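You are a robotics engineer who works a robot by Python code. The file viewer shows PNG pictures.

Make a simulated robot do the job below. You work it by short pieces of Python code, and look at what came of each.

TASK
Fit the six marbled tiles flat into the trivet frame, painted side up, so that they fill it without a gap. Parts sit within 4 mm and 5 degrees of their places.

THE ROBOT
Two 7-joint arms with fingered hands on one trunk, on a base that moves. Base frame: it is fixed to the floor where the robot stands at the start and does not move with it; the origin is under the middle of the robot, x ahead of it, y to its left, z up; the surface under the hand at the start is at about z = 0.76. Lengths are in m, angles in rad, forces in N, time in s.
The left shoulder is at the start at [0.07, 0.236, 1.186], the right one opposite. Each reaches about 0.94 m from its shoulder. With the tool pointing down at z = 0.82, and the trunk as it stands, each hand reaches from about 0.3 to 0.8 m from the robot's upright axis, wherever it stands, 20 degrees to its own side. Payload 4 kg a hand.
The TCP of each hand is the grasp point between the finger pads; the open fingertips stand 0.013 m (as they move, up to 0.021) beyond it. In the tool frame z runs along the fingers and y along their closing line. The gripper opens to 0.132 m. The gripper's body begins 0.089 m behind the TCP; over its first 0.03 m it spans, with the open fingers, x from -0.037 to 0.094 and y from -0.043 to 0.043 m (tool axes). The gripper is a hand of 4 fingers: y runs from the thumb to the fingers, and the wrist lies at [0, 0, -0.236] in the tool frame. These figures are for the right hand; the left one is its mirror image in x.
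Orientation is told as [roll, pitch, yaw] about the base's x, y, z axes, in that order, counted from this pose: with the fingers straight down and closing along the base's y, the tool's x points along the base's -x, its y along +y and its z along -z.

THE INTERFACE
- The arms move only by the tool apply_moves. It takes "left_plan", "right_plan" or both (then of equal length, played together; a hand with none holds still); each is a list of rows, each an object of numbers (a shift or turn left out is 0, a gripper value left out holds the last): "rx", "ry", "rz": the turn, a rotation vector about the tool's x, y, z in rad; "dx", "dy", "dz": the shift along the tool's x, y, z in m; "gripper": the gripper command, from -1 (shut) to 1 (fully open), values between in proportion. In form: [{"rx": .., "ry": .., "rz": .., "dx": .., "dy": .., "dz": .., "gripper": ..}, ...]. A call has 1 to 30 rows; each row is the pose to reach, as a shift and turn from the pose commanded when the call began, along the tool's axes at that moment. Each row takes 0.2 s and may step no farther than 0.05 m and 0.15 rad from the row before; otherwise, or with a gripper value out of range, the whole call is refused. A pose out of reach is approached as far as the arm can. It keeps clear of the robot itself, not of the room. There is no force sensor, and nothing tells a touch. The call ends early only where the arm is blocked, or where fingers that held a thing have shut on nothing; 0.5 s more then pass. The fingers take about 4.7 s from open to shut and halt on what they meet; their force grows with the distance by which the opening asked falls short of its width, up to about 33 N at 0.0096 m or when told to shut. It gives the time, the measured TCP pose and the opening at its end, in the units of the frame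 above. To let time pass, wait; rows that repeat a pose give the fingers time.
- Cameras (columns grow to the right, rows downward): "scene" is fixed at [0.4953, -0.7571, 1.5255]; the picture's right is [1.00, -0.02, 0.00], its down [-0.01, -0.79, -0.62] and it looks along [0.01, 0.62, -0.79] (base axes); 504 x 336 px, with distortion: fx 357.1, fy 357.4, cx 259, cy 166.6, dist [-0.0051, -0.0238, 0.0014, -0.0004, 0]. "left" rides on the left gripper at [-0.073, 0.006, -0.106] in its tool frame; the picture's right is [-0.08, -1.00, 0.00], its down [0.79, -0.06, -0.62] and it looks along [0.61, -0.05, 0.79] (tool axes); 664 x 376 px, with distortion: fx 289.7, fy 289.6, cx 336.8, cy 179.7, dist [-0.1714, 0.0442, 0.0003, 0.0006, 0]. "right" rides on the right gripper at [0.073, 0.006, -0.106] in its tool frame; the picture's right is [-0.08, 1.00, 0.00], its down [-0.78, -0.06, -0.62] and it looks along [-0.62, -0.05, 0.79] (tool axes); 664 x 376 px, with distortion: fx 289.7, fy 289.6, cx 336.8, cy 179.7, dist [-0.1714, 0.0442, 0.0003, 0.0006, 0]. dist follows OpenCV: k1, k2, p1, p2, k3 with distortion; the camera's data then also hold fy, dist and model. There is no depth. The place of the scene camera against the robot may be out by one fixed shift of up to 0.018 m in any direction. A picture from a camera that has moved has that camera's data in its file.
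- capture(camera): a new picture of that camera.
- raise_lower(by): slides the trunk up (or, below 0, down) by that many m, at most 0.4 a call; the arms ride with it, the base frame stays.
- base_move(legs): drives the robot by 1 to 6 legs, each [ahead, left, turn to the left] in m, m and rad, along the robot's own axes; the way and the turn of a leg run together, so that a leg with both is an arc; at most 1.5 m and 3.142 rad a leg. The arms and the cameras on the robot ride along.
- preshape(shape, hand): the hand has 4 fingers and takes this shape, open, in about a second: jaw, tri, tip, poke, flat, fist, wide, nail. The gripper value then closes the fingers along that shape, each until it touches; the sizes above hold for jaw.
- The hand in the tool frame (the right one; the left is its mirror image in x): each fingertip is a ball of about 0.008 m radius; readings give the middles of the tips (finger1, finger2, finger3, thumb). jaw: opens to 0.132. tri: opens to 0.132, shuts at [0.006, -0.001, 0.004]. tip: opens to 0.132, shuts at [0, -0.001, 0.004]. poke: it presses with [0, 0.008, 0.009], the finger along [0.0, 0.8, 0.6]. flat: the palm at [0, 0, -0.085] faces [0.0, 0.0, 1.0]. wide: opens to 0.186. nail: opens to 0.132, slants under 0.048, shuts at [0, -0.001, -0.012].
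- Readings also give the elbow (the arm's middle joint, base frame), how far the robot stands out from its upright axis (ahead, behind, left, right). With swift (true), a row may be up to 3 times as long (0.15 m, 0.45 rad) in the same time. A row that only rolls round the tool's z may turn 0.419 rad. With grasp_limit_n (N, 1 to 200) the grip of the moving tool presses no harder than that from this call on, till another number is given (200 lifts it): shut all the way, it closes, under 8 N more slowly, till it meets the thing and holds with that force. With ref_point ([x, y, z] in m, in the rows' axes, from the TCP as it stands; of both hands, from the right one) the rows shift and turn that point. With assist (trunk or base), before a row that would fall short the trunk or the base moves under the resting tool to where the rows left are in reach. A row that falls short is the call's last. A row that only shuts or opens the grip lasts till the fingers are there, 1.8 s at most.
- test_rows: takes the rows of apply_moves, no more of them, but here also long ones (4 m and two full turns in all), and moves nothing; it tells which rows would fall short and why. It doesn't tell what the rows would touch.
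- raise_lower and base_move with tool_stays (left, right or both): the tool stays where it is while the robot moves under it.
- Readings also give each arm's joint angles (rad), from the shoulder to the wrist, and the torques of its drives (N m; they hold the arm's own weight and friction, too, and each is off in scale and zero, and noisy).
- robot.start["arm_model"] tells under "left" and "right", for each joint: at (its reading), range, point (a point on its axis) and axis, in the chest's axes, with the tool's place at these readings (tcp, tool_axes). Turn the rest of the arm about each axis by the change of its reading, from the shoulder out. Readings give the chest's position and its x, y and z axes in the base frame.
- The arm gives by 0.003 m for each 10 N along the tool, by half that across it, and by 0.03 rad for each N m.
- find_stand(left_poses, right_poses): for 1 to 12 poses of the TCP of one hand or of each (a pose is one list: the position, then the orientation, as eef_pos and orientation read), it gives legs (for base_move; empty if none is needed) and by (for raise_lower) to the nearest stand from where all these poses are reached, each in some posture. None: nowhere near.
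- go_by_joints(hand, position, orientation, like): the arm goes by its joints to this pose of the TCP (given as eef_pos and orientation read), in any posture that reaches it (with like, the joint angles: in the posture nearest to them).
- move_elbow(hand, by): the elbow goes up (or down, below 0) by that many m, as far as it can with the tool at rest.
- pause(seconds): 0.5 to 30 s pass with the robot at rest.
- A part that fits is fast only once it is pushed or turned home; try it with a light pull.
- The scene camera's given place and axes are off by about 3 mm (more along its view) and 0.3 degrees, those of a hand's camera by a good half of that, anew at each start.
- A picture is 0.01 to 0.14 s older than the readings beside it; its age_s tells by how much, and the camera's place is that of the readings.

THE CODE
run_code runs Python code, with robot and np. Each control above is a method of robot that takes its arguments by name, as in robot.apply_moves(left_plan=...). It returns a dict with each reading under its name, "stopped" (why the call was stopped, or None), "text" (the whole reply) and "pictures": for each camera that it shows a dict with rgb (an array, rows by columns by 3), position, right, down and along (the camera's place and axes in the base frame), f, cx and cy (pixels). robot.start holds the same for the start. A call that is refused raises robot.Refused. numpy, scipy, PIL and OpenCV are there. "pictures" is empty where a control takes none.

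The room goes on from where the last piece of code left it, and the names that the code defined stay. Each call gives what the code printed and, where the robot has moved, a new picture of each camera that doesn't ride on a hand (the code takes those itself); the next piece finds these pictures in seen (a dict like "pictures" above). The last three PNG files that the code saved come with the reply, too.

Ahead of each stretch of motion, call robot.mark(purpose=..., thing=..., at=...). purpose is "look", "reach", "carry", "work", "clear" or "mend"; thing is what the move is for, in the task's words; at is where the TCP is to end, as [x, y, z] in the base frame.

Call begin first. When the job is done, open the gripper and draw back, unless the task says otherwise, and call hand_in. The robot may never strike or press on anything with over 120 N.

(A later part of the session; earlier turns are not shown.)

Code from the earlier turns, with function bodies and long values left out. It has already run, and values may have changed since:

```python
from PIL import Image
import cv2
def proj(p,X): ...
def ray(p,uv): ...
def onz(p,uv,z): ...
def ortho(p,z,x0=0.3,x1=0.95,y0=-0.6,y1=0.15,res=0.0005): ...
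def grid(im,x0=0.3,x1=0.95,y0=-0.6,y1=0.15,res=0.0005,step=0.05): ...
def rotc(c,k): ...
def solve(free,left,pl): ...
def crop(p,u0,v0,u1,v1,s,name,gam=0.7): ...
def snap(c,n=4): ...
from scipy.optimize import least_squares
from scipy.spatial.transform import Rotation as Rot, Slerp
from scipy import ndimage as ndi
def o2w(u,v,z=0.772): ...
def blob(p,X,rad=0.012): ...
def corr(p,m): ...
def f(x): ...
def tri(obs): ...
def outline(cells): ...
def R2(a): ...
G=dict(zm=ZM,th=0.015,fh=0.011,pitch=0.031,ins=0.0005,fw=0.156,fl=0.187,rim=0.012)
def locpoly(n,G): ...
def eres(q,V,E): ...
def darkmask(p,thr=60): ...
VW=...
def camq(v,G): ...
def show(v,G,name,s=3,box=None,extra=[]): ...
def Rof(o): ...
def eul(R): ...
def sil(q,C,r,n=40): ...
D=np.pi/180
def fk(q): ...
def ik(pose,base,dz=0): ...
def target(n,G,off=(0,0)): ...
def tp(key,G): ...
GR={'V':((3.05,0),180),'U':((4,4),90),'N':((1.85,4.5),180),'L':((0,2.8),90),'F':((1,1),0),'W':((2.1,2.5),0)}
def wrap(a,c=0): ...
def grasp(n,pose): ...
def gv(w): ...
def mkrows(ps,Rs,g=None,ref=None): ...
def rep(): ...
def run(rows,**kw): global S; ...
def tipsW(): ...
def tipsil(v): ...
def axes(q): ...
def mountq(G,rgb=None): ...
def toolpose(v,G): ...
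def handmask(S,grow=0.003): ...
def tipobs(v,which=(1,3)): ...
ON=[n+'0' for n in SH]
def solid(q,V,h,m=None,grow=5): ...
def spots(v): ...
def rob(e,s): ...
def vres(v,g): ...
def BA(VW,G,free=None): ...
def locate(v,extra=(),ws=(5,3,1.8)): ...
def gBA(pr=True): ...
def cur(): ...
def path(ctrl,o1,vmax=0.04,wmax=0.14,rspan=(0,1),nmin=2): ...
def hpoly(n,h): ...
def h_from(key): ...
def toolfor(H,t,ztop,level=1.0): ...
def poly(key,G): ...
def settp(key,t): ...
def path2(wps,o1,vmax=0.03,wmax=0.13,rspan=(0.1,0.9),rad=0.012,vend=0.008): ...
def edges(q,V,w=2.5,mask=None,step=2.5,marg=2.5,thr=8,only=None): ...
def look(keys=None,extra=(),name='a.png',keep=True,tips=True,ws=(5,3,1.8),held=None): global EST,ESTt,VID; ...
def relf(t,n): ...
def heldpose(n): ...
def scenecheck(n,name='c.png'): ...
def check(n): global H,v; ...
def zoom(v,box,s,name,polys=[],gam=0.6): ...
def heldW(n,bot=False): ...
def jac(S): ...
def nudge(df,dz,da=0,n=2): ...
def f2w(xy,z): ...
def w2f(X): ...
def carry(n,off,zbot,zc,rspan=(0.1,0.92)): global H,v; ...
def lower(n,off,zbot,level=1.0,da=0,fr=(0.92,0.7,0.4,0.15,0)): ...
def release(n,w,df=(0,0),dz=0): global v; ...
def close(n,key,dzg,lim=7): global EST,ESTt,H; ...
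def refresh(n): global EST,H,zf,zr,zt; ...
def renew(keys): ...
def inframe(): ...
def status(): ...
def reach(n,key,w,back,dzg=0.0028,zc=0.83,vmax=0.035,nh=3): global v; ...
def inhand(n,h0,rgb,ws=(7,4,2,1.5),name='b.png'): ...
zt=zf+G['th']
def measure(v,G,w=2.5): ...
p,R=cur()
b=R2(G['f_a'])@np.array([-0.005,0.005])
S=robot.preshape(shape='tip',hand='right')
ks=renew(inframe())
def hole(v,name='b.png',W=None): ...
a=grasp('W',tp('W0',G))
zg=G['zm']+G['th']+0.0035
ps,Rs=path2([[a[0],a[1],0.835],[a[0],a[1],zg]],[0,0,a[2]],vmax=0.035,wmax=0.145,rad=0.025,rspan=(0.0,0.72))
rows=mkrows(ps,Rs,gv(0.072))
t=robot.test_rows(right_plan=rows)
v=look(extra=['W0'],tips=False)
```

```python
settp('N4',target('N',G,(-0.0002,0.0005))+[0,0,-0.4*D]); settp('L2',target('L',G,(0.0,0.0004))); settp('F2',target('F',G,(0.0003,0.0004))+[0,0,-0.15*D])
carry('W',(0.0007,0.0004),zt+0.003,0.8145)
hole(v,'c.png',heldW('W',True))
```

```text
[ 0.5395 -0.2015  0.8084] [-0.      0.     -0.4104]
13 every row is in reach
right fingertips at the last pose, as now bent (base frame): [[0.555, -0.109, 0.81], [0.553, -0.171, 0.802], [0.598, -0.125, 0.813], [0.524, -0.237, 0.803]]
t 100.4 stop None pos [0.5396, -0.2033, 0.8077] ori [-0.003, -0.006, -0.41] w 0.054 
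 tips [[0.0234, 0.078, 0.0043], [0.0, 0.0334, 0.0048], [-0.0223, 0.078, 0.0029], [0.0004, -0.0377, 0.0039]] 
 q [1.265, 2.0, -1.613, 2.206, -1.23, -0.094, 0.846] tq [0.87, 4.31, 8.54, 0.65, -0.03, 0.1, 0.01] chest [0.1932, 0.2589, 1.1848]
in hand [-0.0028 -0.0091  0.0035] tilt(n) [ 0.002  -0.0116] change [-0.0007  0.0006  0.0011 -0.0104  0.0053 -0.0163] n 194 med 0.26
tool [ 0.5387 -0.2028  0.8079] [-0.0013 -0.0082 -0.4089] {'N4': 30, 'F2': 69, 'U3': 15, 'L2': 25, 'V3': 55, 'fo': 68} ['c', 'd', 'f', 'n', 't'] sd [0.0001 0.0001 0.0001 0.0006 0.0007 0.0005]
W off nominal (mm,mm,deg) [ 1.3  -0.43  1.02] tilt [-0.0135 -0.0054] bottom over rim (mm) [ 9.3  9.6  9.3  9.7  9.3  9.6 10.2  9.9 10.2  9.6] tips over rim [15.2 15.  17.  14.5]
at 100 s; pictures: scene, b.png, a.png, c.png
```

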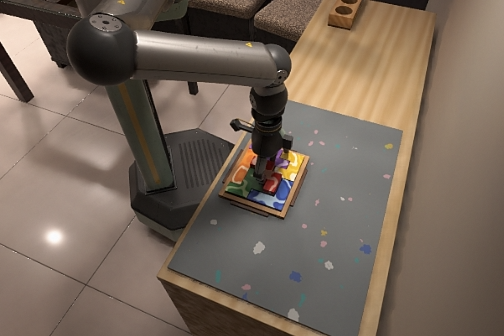

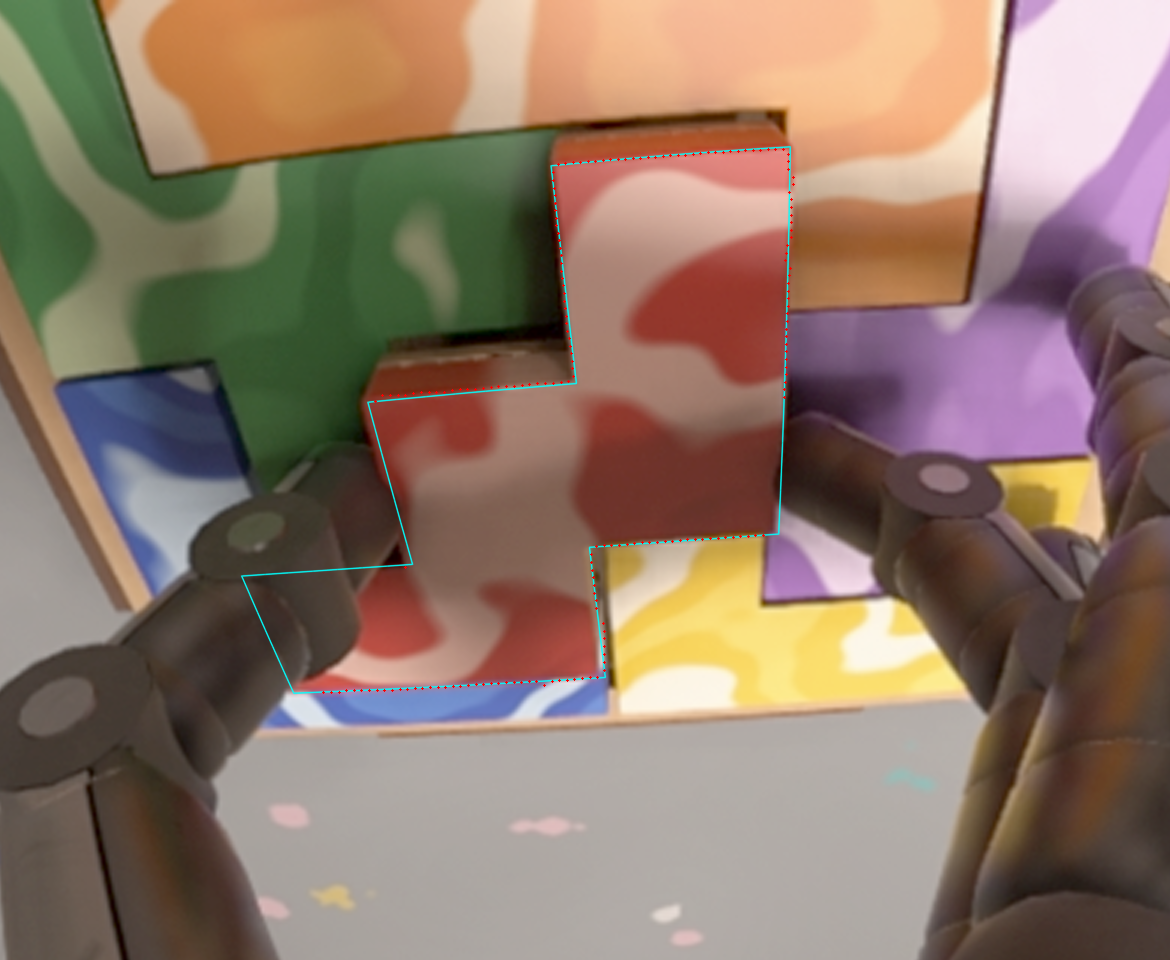

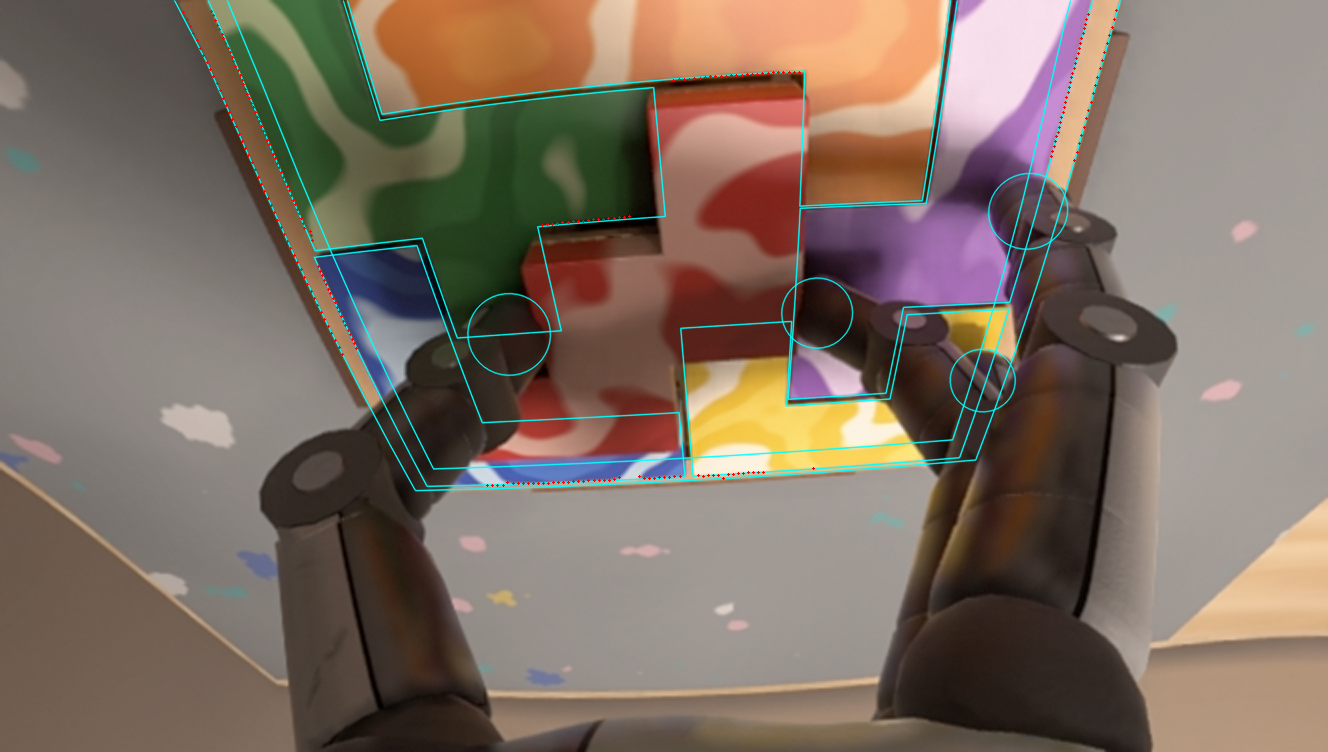

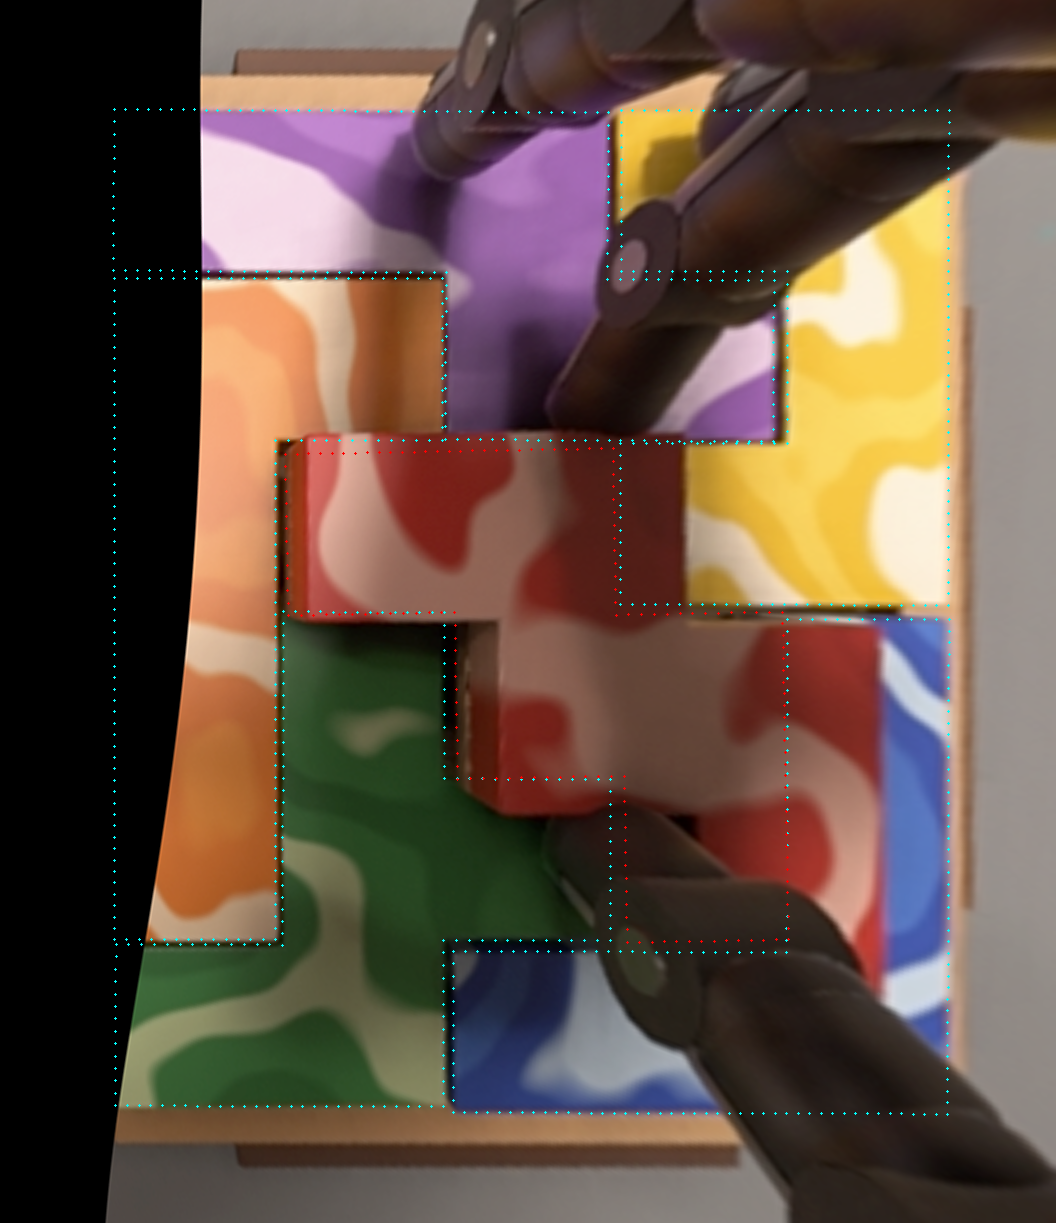

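```python
vT=VW[-2]; qT=camq(vT,G); tT=tp('W0',G)
Vl=locpoly('W',G); gx,gy=np.meshgrid(np.arange(-0.06,0.06,0.0004),np.arange(-0.06,0.06,0.0004)); pts=np.c_[gx.ravel(),gy.ravel()]
cont=(Vl*1000).astype(np.float32); pts=pts[[cv2.pointPolygonTest(cont,(float(x*1000),float(y*1000)),True)>1.8 for x,y in pts]]
def feat(rgb): a=ndi.gaussian_filter(rgb.astype(float),(1,1,0)); return a[...,1]/(a[...,0]+3)
samp=lambda im,uv:ndi.map_coordinates(im,[uv[:,1],uv[:,0]],order=1)
uvT=proj(qT,np.c_[pts@R2(tT[2]).T+tT[:2],np.full(len(pts),G['zm']+G['th'])]); fT=samp(feat(qT['rgb']),uvT)
big=lambda m:cv2.dilate(m.astype(np.uint8),np.ones((17,17))).astype(float)
okT=samp(big(vT['mask']),uvT)<0.01
def texfit(h0,rgb):
    q=mountq(G,rgb); F=feat(rgb); P3=np.c_[pts,np.zeros(len(pts))]
    mk=lambda x:(h0[0]+x[:3],Rot.from_rotvec(x[3:6]).as_matrix()@h0[1])
    ok=okT&(samp(big(handmask(S)),proj(q,P3@h0[1].T+h0[0]))<0.01); P3=P3[ok]; f0=fT[ok]; X,Y=P3[:,0]*30,P3[:,1]*30
    Bm=np.c_[np.ones(len(X)),X,Y,X*X,X*Y,Y*Y]; A=np.c_[Bm,Bm*f0[:,None]]; Ai=np.linalg.pinv(A); x=np.zeros(6)
    def ft(x): h=mk(x); f1=samp(F,proj(q,P3@h[1].T+h[0])); return (f1-A@(Ai@f1))/0.05
    x=least_squares(lambda x:np.r_[ft(x),x/[.003,.003,.001,.02,.02,.05]],x,x_scale=0.001,diff_step=None).x; print('texture only',mk(x)[0],mk(x)[1][:2,2],x,np.std(ft(x))*.05)
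    E=edges(q,hpoly('W',mk(x)),1.0,handmask(S),thr=4)
    x=least_squares(lambda x:np.r_[ft(x),rob(eres(q,hpoly('W',mk(x)),E),0.3)/0.8,x/[.003,.003,.001,.02,.02,.05]],x,x_scale=0.001).x; h=mk(x); print('with edges',h[0],h[1][:2,2],x)
    return h
pT,RT=toolpose(vT,G); HW0=(RT.T@(np.r_[tT[:2],G['zm']+G['th']]-pT),RT.T@Rot.from_euler('z',tT[2]).as_matrix()); print(HW0[0],HW0[1][:2,2])
H=texfit(HW0,v['p']['rgb']); heldpose('W')
def gaps():
    Wb=w2f(heldW('W',True))*1000; out=[]
    for i in range(len(Wb)):
        A,B=Wb[i],Wb[(i+1)%len(Wb)]; d=(B-A)/np.linalg.norm(B-A); nrm=np.round([d[1],-d[0]]).astype(int)
        g=[min(-cv2.pointPolygonTest((w2f(poly(k,G))*1000).astype(np.float32),tuple(map(float,x)),True) for k in inframe()) for x in(A+4*d,B-4*d)]
        out.append('%s%s %.1f/%.1f'%('+' if nrm.sum()>0 else '-','x' if nrm[0] else 'y',*g))
    print('gaps',sorted(out,key=lambda s:s[1]+s[0]))
gaps()
zoom(v,(245,20,425,160),7,'a.png',[(poly(k,G),(0,255,255)) for k in inframe()]+[(heldW('W',True),(255,255,0)),(heldW('W'),(0,0,255))],gam=0.7)
```

```text
[-0.002  -0.0094  0.0023] [ 0.003  -0.0001]
texture only [-0.0016 -0.0096  0.0016] [-0.0125 -0.0105] [ 0.0004 -0.0002 -0.0007 -0.0103  0.0155 -0.0023] 0.026356602931567254
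with edges [-0.0016 -0.0096  0.0017] [-0.0118 -0.01  ] [ 0.0004 -0.0002 -0.0006 -0.0098  0.0148 -0.0022]
W off nominal (mm,mm,deg) [ 0.06 -0.91  0.29] tilt [-0.0002 -0.0094] bottom over rim (mm) [11.8 11.7 11.5 11.4 11.1 11.  11.5 11.6 11.9 12.1] tips over rim [15.2 15.  17.  14.5]
gaps ['+x 1.8/2.2', '+x 2.2/2.3', '-x 0.5/0.7', '-x 0.8/0.9', '-x 0.8/0.9', '+y 2.3/2.4', '+y 2.1/2.4', '-y -0.5/-0.3', '-y -0.2/-0.1', '-y 1.1/1.2']
at 100 s; pictures: a.png
```

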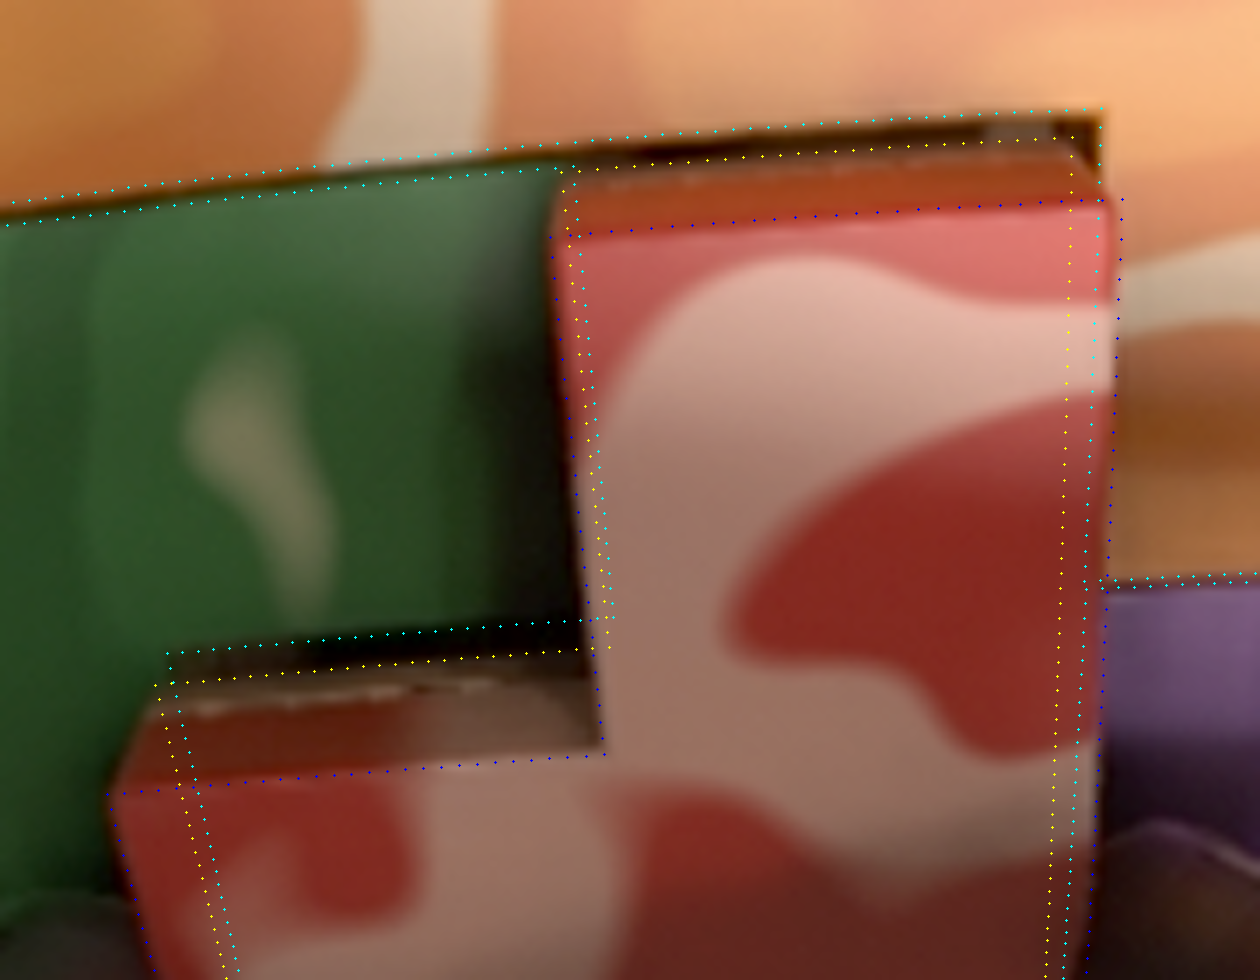

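```python
def texfit(h0,rgb,sz=0.00003):
    q=mountq(G,rgb); F=feat(rgb); P3=np.c_[pts,np.zeros(len(pts))]
    mk=lambda x:(h0[0]+x[:3],Rot.from_rotvec(x[3:6]).as_matrix()@h0[1])
    ok=okT&(samp(big(handmask(S)),proj(q,P3@h0[1].T+h0[0]))<0.01); P3=P3[ok]; f0=fT[ok]; X,Y=P3[:,0]*30,P3[:,1]*30
    Bm=np.c_[np.ones(len(X)),X,Y,X*X,X*Y,Y*Y]; A=np.c_[Bm,Bm*f0[:,None]]; Ai=np.linalg.pinv(A); x=np.zeros(6)
    def ft(x): h=mk(x); f1=samp(F,proj(q,P3@h[1].T+h[0])); return (f1-A@(Ai@f1))/0.1
    sg=[.003,.003,sz,.005,.01,.05]
    x=least_squares(lambda x:np.r_[ft(x),x/sg],x,x_scale=0.001).x
    E=edges(q,hpoly('W',mk(x)),1.0,handmask(S),thr=4)
    x=least_squares(lambda x:np.r_[ft(x),rob(eres(q,hpoly('W',mk(x)),E),0.3)/0.5,x/sg],x,x_scale=0.001).x; h=mk(x); print('in hand',h[0],h[1][:2,2],x)
    return h
HW1=(np.array([-0.0021,-0.0097,0.0025]),HW0[1])
H=texfit(HW1,v['p']['rgb']); heldpose('W'); gaps()
def checkW():
    global H,v
    H=texfit(HW1,snap('right',6)['rgb']); v=look(held='W',keep=False,ws=(3,2,1.5),name='c.png'); t=heldpose('W'); gaps(); print('bottom over tops',((heldW('W',True)[:,2]-zt)*1000).round(1))
    zoom(v,(225,20,425,250),5,'a.png',[(poly(k,G),(0,255,255)) for k in inframe()]+[(heldW('W',True),(255,255,0)),(heldW('W'),(0,0,255))],gam=0.7); return t
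lower('W',(0.0007,0.0004),zt+0.0013,fr=(0.5,0),level=0.7,da=-0.1*D)
checkW()
```

```text
in hand [-0.0021 -0.0097  0.0025] [-0.0028 -0.0034] [ 0.      0.     -0.     -0.0033  0.0059 -0.0003]
W off nominal (mm,mm,deg) [ 0.51 -0.99  0.18] tilt [-0.0058  0.0002] bottom over rim (mm) [10.5 10.7 10.6 10.8 10.7 10.9 11.  10.8 10.9 10.6] tips over rim [15.2 15.  17.  14.5]
gaps ['+x 1.3/1.7', '+x 1.6/1.7', '-x 1.1/1.2', '-x 1.3/1.4', '-x 1.5/1.5', '+y 2.5/2.6', '+y 2.2/2.5', '-y -0.6/-0.4', '-y -0.4/-0.3', '-y 0.9/1.0']
delta [ 0.0008  0.0012 -0.0012] [-0.0011  0.0062 -0.0049]
t 101.0 stop None pos [0.5407, -0.2008, 0.8068] ori [-0.003, 0.004, -0.412] w 0.054 
 tips [[0.0234, 0.078, 0.0043], [0.0, 0.0334, 0.0048], [-0.0223, 0.078, 0.0029], [0.0004, -0.0377, 0.0039]] 
 q [1.262, 1.984, -1.609, 2.199, -1.239, -0.089, 0.855] tq [0.92, 3.89, 8.46, 0.65, -0.07, -0.14, 0.05] chest [0.1934, 0.259, 1.1848]
in hand [-0.0021 -0.0097  0.0025] [-0.003  -0.0034] [ 0.      0.     -0.     -0.0032  0.0061 -0.0004]
tool [ 0.5404 -0.2012  0.8066] [-0.0037  0.0029 -0.4105] {'N4': 29, 'F2': 72, 'U3': 29, 'L2': 26, 'V3': 56, 'fo': 67} ['c', 'd', 'n', 't'] sd [0.0002 0.0001 0.0001 0.0006 0.0009 0.0006]
W off nominal (mm,mm,deg) [1.39 1.15 0.1 ] tilt [ 0.0056 -0.002 ] bottom over rim (mm) [9.7 9.5 9.6 9.4 9.4 9.2 9.2 9.4 9.4 9.7] tips over rim [14.  13.6 15.2 13.2]
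gaps ['+x 0.7/0.9', '+x 0.8/0.9', '-x 1.8/1.9', '-x 2.0/2.1', '-x 2.2/2.2', '+y 0.5/0.6', '+y 0.2/0.3', '-y 1.6/1.7', '-y 1.7/1.8', '-y 3.0/3.1']
bottom over tops [1.5 1.3 1.3 1.1 1.2 1.  1.  1.1 1.1 1.5]
at 101 s; pictures: scene, c.png, a.png
```

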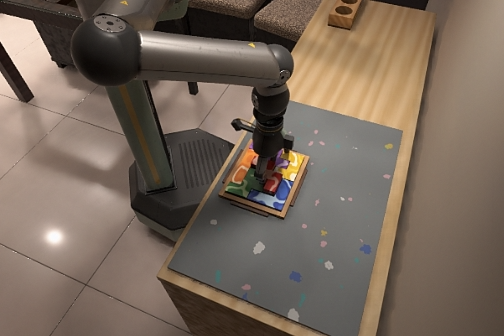

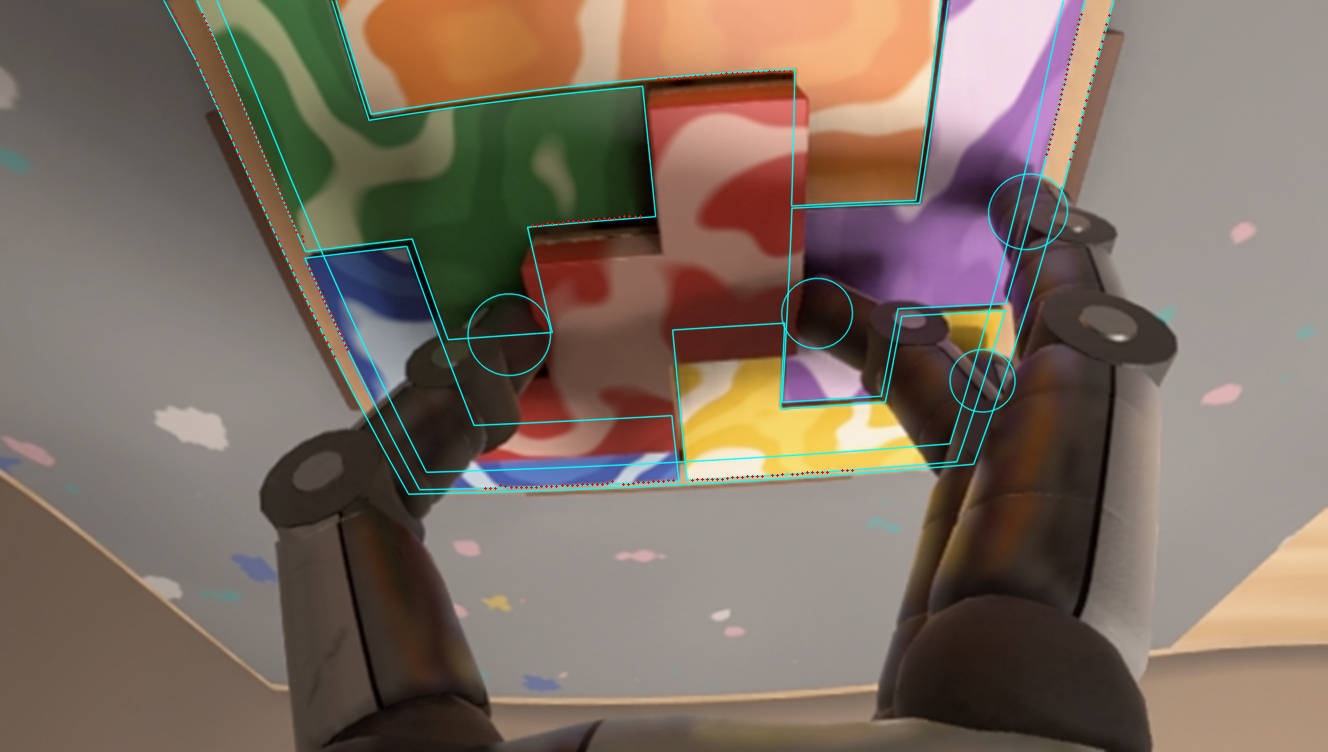

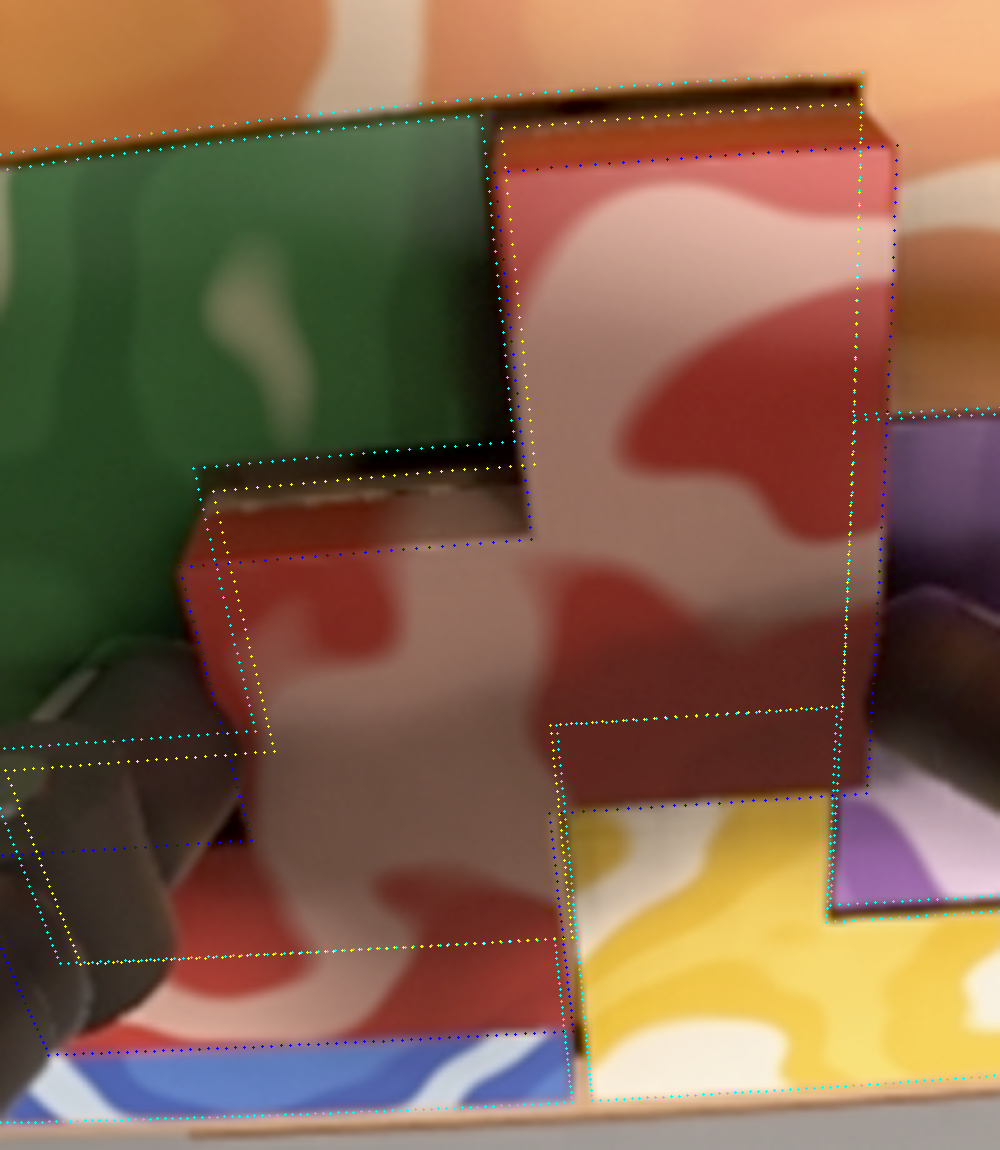

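```python
t=checkW(); r=relf(t,'W'); df=np.array([0.8,0.5])-r[:2]; print(df)
p,R=cur(); d=np.r_[R2(G['f_a'])@df*0.85,0]/1000; dz=zt+0.0153-p[2]; print(dz)
run(mkrows([p+d+[0,0,dz*f] for f in(0.05,0.2,0.5,0.8,1)],[R]*5))
checkW()
```

```text
in hand [-0.0021 -0.0097  0.0025] [-0.0029 -0.0036] [ 0.      0.     -0.     -0.0035  0.006  -0.0005]
tool [ 0.5404 -0.2012  0.8066] [-0.0037  0.0029 -0.4104] {'N4': 29, 'F2': 71, 'U3': 25, 'L2': 26, 'V3': 55, 'fo': 67} ['c', 'd', 'n', 't'] sd [0.0002 0.0001 0.0001 0.0006 0.001  0.0006]
W off nominal (mm,mm,deg) [1.39 1.15 0.1 ] tilt [ 0.0054 -0.0022] bottom over rim (mm) [9.7 9.6 9.6 9.4 9.4 9.2 9.2 9.4 9.4 9.7] tips over rim [14.  13.6 15.2 13.2]
gaps ['+x 0.7/0.9', '+x 0.8/0.9', '-x 1.8/1.9', '-x 2.0/2.1', '-x 2.2/2.2', '+y 0.5/0.5', '+y 0.1/0.3', '-y 1.6/1.7', '-y 1.7/1.8', '-y 3.0/3.1']
bottom over tops [1.5 1.3 1.3 1.1 1.1 1.  1.  1.1 1.1 1.5]
[-0.59 -0.65]
-0.002962693417982054
t 102.2 stop None pos [0.5393, -0.2007, 0.8053] ori [-0.002, 0.003, -0.411] w 0.0541 
 tips [[0.0234, 0.078, 0.0043], [0.0, 0.0334, 0.0048], [-0.0223, 0.078, 0.0029], [0.0004, -0.0377, 0.0039]] 
 q [1.258, 1.983, -1.62, 2.197, -1.227, -0.094, 0.853] tq [0.82, 4.06, 8.58, 0.64, -0.1, 0.06, 0.04] chest [0.193, 0.259, 1.1848]
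in hand [-0.0021 -0.0097  0.0025] [-0.0027 -0.0041] [ 0.      0.     -0.     -0.004   0.0057 -0.0004]
tool [ 0.5392 -0.2012  0.8036] [-0.0041  0.003  -0.4104] {'N4': 30, 'F2': 52, 'U3': 15, 'V3': 56, 'fo': 67} ['c', 'd', 'n', 't'] sd [0.0002 0.0002 0.0001 0.0007 0.0009 0.0006]
W off nominal (mm,mm,deg) [0.29 0.6  0.1 ] tilt [ 0.0052 -0.0022] bottom over rim (mm) [6.7 6.5 6.5 6.4 6.4 6.2 6.2 6.4 6.4 6.7] tips over rim [10.9 10.5 12.2 10.2]
gaps ['+x 1.8/2.0', '+x 1.9/2.0', '-x 0.7/0.8', '-x 0.9/1.0', '-x 1.1/1.2', '+y 1.0/1.1', '+y 0.7/0.9', '-y 1.1/1.2', '-y 1.2/1.3', '-y 2.4/2.5']
bottom over tops [-1.5 -1.7 -1.7 -1.9 -1.9 -2.  -2.  -1.9 -1.9 -1.5]
at 102 s; pictures: scene, c.png, a.png
```

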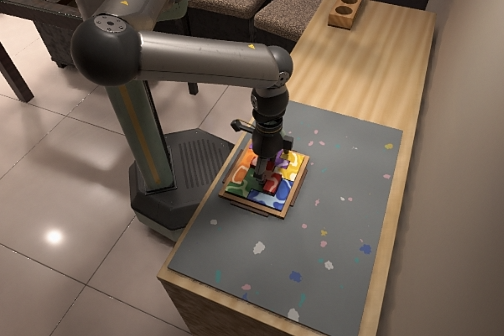

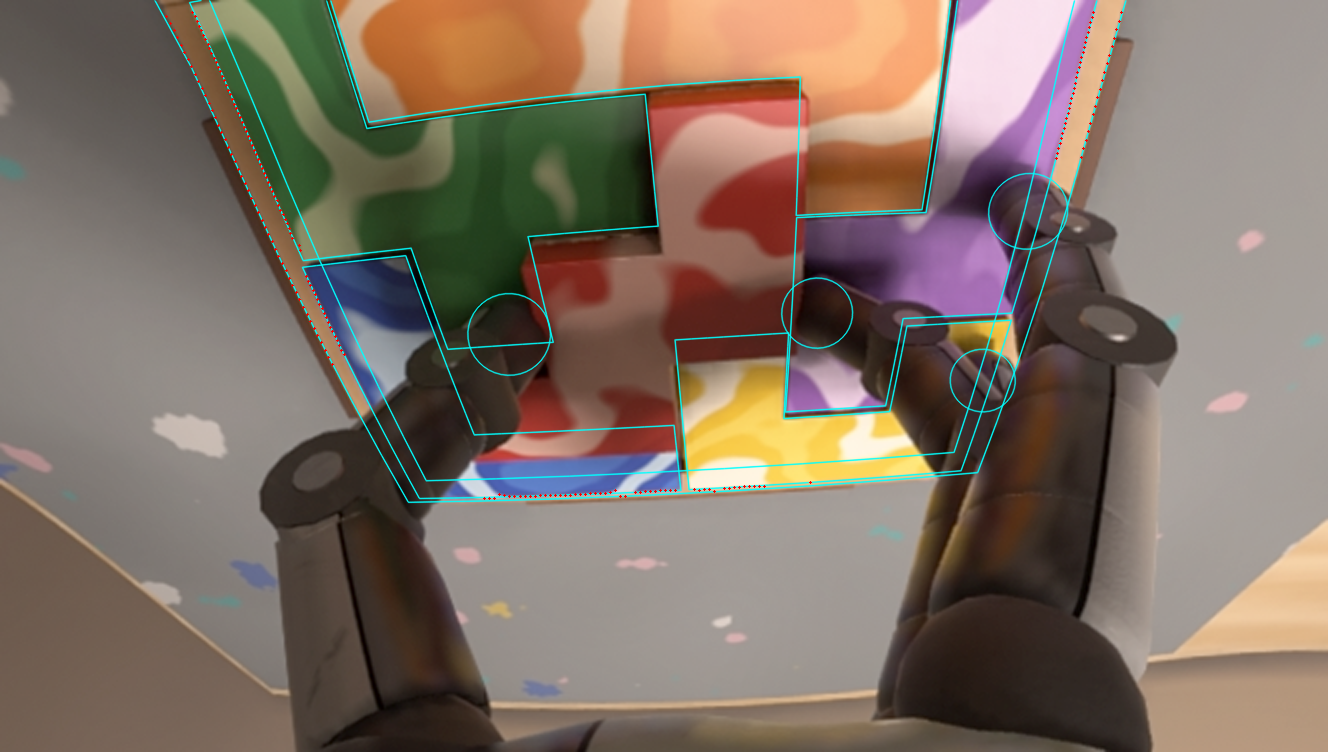

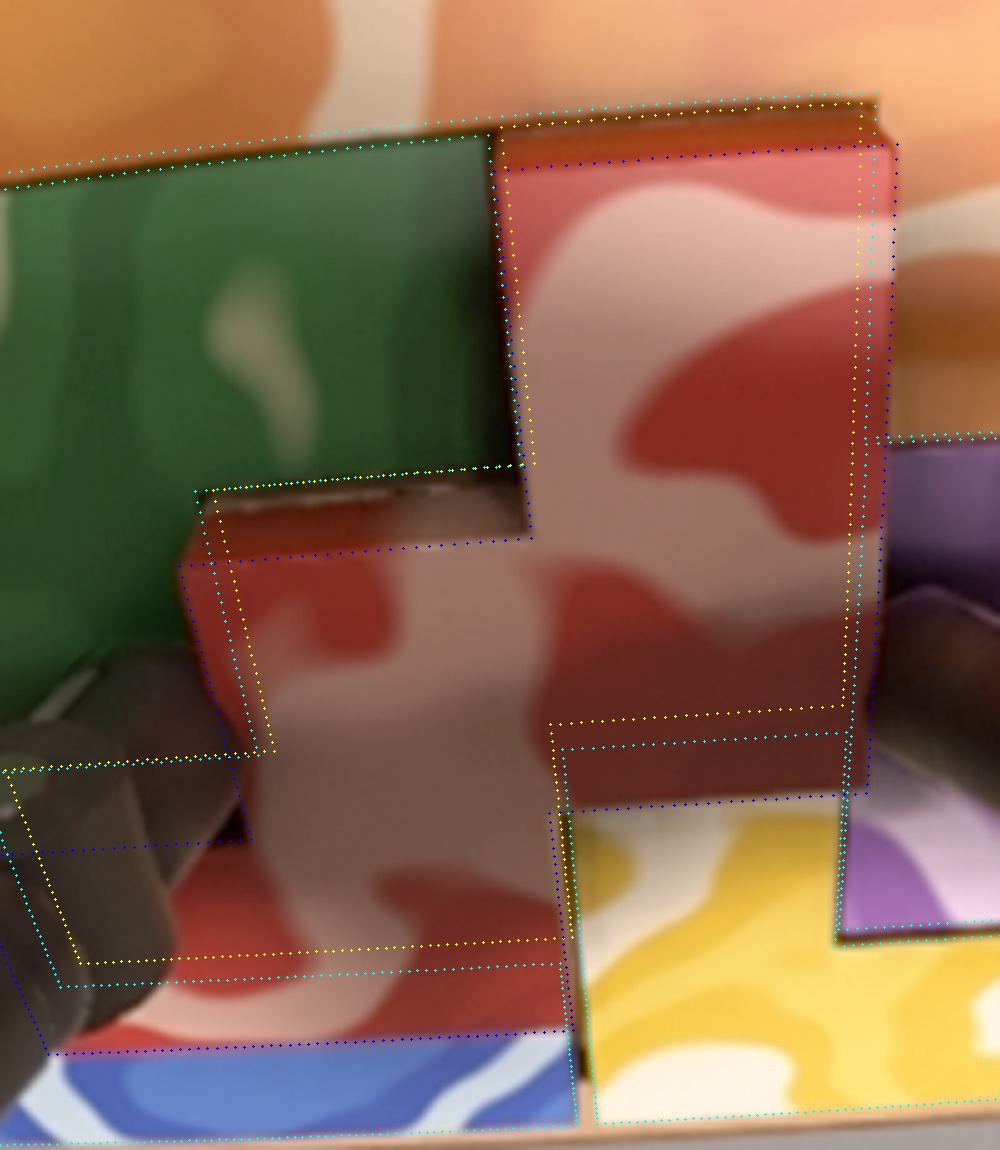

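```python
t=heldpose('W'); p,R=cur()
robot.mark(purpose='clear',thing='red tile',at=list(p))
run([dict(gripper=gv(0.070))]); settp('W1',t); ON.append('W1')
v=look(tips=False,keep=False,ws=(3,2,1.5)); Hs=texfit(h_from('W1'),v['p']['rgb'],sz=0.01); H=Hs; heldpose('W'); print('top vs others',((heldW('W')[:,2]-zt)*1000).round(1))
zoom(v,(120,0,580,270),3,'a.png',gam=0.8); hole(v); scenecheck(None)
```

```text
W off nominal (mm,mm,deg) [0.29 0.6  0.1 ] tilt [ 0.0052 -0.0022] bottom over rim (mm) [6.7 6.5 6.5 6.4 6.4 6.2 6.2 6.4 6.4 6.7] tips over rim [10.9 10.5 12.2 10.2]
t 103.5 stop None pos [0.5392, -0.201, 0.8049] ori [-0.002, 0.003, -0.411] w 0.0772 
 tips [[0.0228, 0.0954, -0.0058], [0.0002, 0.046, 0.0049], [-0.0227, 0.0956, -0.0066], [0.0004, -0.0448, 0.004]] 
 q [1.257, 1.984, -1.62, 2.197, -1.225, -0.094, 0.85] tq [0.85, 3.6, 8.5, 0.84, -0.1, 0.0, 0.08] chest [0.193, 0.259, 1.1848]
tool [ 0.5392 -0.2015  0.8032] [-0.0039  0.0024 -0.4109] {'N4': 59, 'F2': 53, 'U3': 11, 'V3': 55, 'fo': 79} ['c', 'n', 't'] sd [0.0002 0.0002 0.0001 0.0007 0.001  0.0007]
in hand [-0.0036 -0.0094  0.0151] [ 0.0066 -0.0109] [-0.0016 -0.0001  0.0002 -0.0071 -0.0042  0.0048]
W off nominal (mm,mm,deg) [ 1.89  0.54 -0.17] tilt [-0.0067 -0.0048] bottom over rim (mm) [-6.7 -6.6 -6.8 -6.7 -6.9 -6.8 -6.3 -6.5 -6.3 -6.5] tips over rim [20.6 10.  21.3  9.8]
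top vs others [-0.3 -0.2 -0.4 -0.3 -0.5 -0.4  0.  -0.1  0.1 -0.1]
at 104 s; pictures: scene, a.png, b.png, c.png
```

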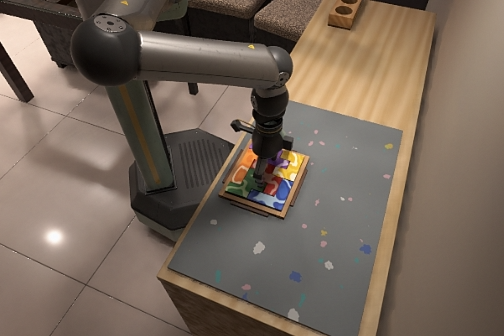

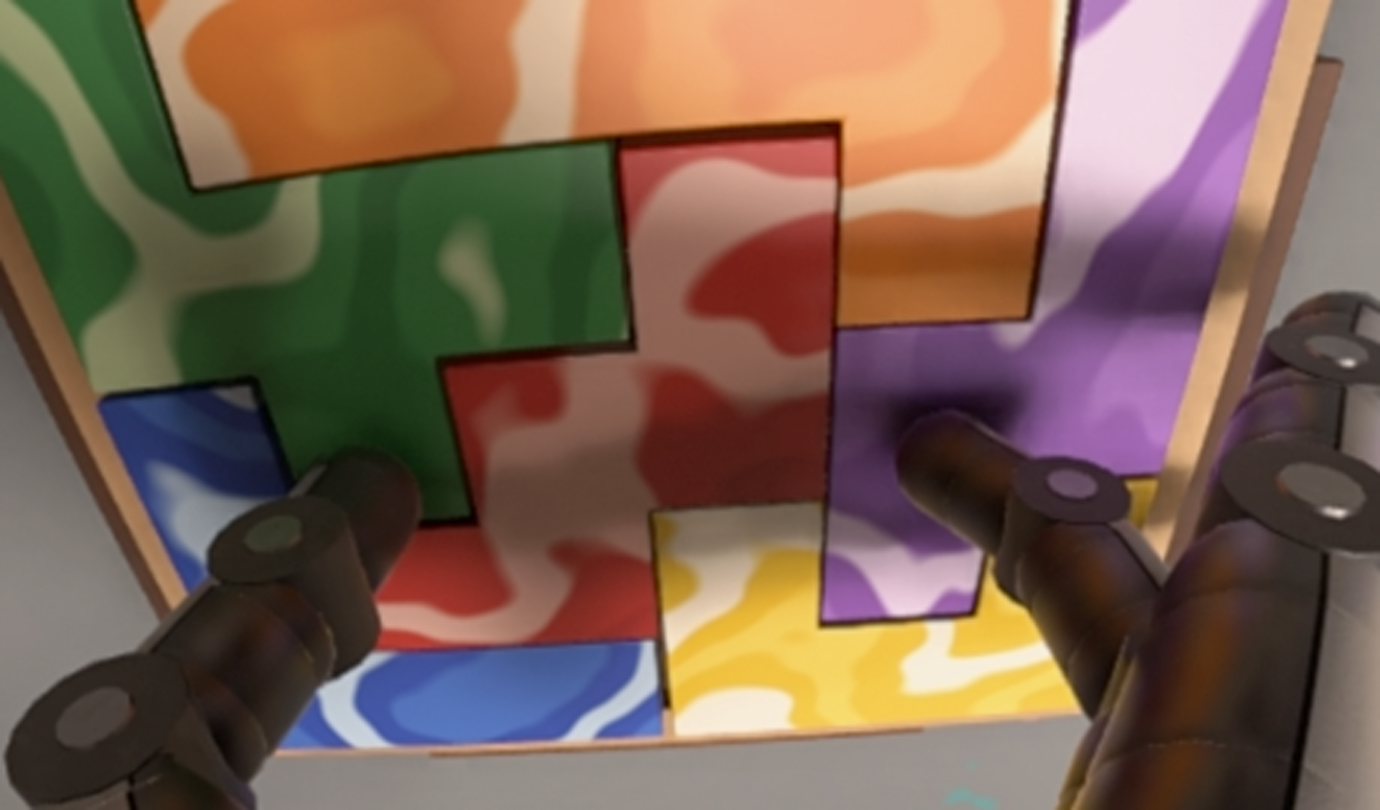

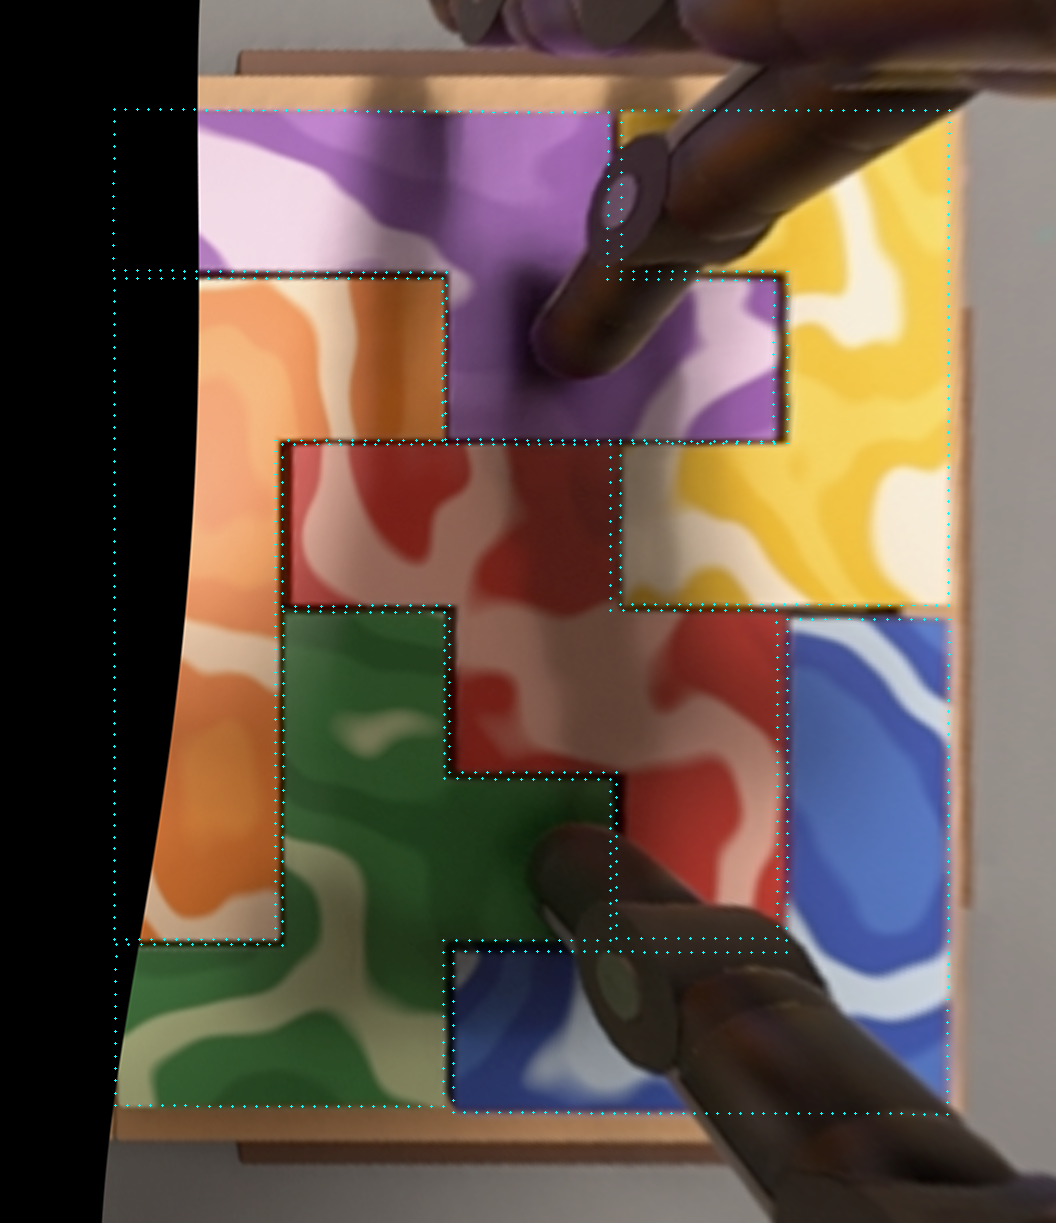

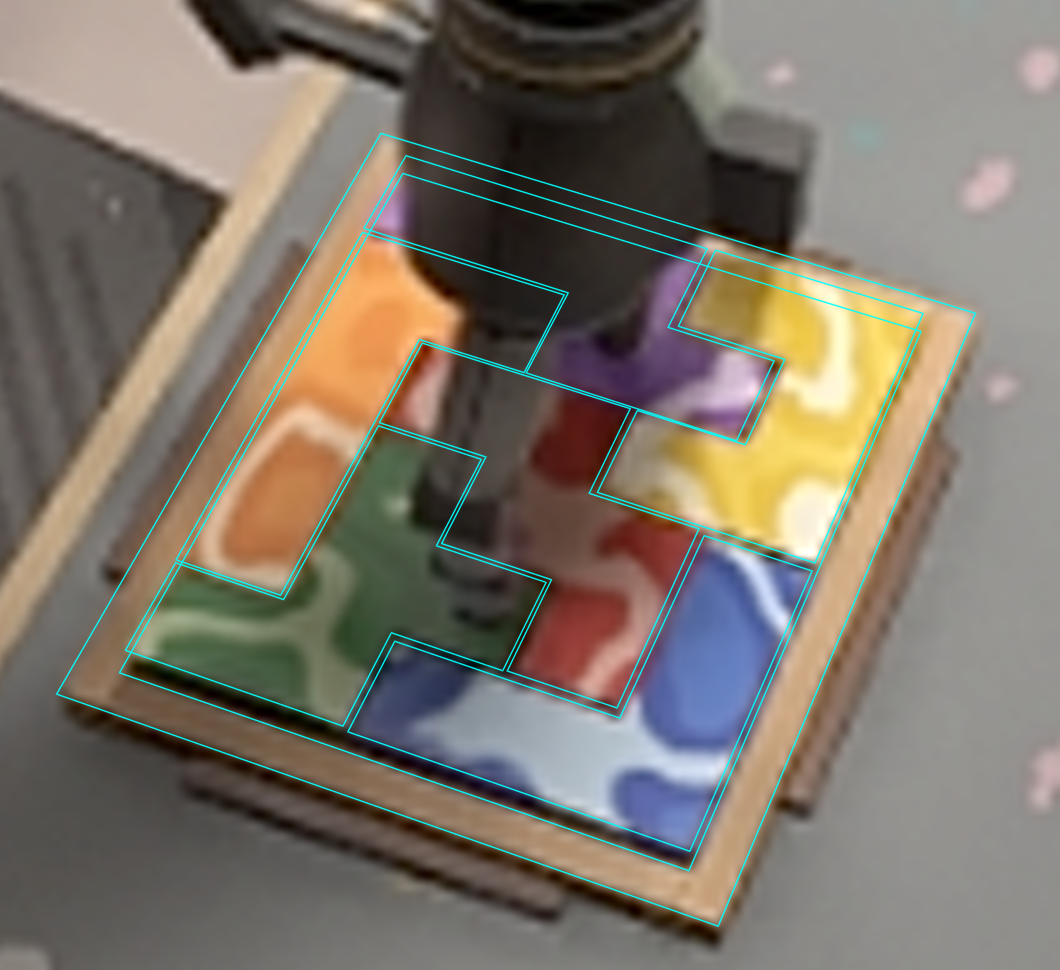

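```python
settp('W1',heldpose('W')); p,R=cur()
robot.mark(purpose='clear',thing='trivet frame',at=[0.47,-0.235,0.97])
ps,Rs=path([p+[0,0,0.09],[0.47,-0.235,0.97]],[0,0,eul(R)[2]])
rows=mkrows(ps,Rs)
for r in rows[1:]: r['gripper']=1.0
t=robot.test_rows(right_plan=rows); print(t['text'][:100]); assert 'every row' in t['text']
run(rows)
v=look(tips=False,keep=False,ws=(3,2,1.5)); status()
zoom(v,(170,0,520,230),4,'a.png',gam=0.9); hole(v)
crop(snap('scene'),200,110,330,235,8,'c.png',0.9)
```

```text
W off nominal (mm,mm,deg) [ 1.89  0.54 -0.17] tilt [-0.0067 -0.0048] bottom over rim (mm) [-6.7 -6.6 -6.8 -6.7 -6.9 -6.8 -6.3 -6.5 -6.3 -6.5] tips over rim [20.6 10.  21.3  9.8]
every row is in reach
right fingertips at the last pose, as now bent (base frame): [[0.488, -0.137, 
t 105.2 stop None pos [0.4722, -0.2355, 0.9688] ori [0.001, 0.0, -0.416] w 0.1311 
 tips [[0.0229, 0.1015, -0.0121], [-0.0007, 0.0736, 0.0053], [-0.0231, 0.1023, -0.0117], [0.0, -0.0745, 0.0035]] 
 q [0.922, 2.457, -1.072, 2.346, -1.246, 0.374, 0.738] tq [-4.22, 6.47, 8.38, -3.36, -0.12, 0.12, 0.12] chest [0.1923, 0.258, 1.1858]
tool [ 0.4706 -0.2347  0.9685] [ 0.0004  0.0004 -0.4141] {'N4': 43, 'F2': 33, 'U3': 45, 'L2': 49, 'V3': 55, 'fi': 18, 'fo': 255} ['a', 'b', 'c', 'd', 'g', 'k', 'l', 'm', 'n', 't'] sd [0.0003 0.0003 0.0001 0.0008 0.0009 0.0006]
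N4 [-0.2  0.5 -0.4]
F2 [ 0.3   0.4  -0.15]
U3 [ 1.21  0.71 -0.07]
L2 [-0.   0.4  0. ]
V3 [ 1.1  -0.89 -0.17]
W1 [ 1.89  0.54 -0.17]
at 105 s; pictures: scene, a.png, b.png, c.png
```

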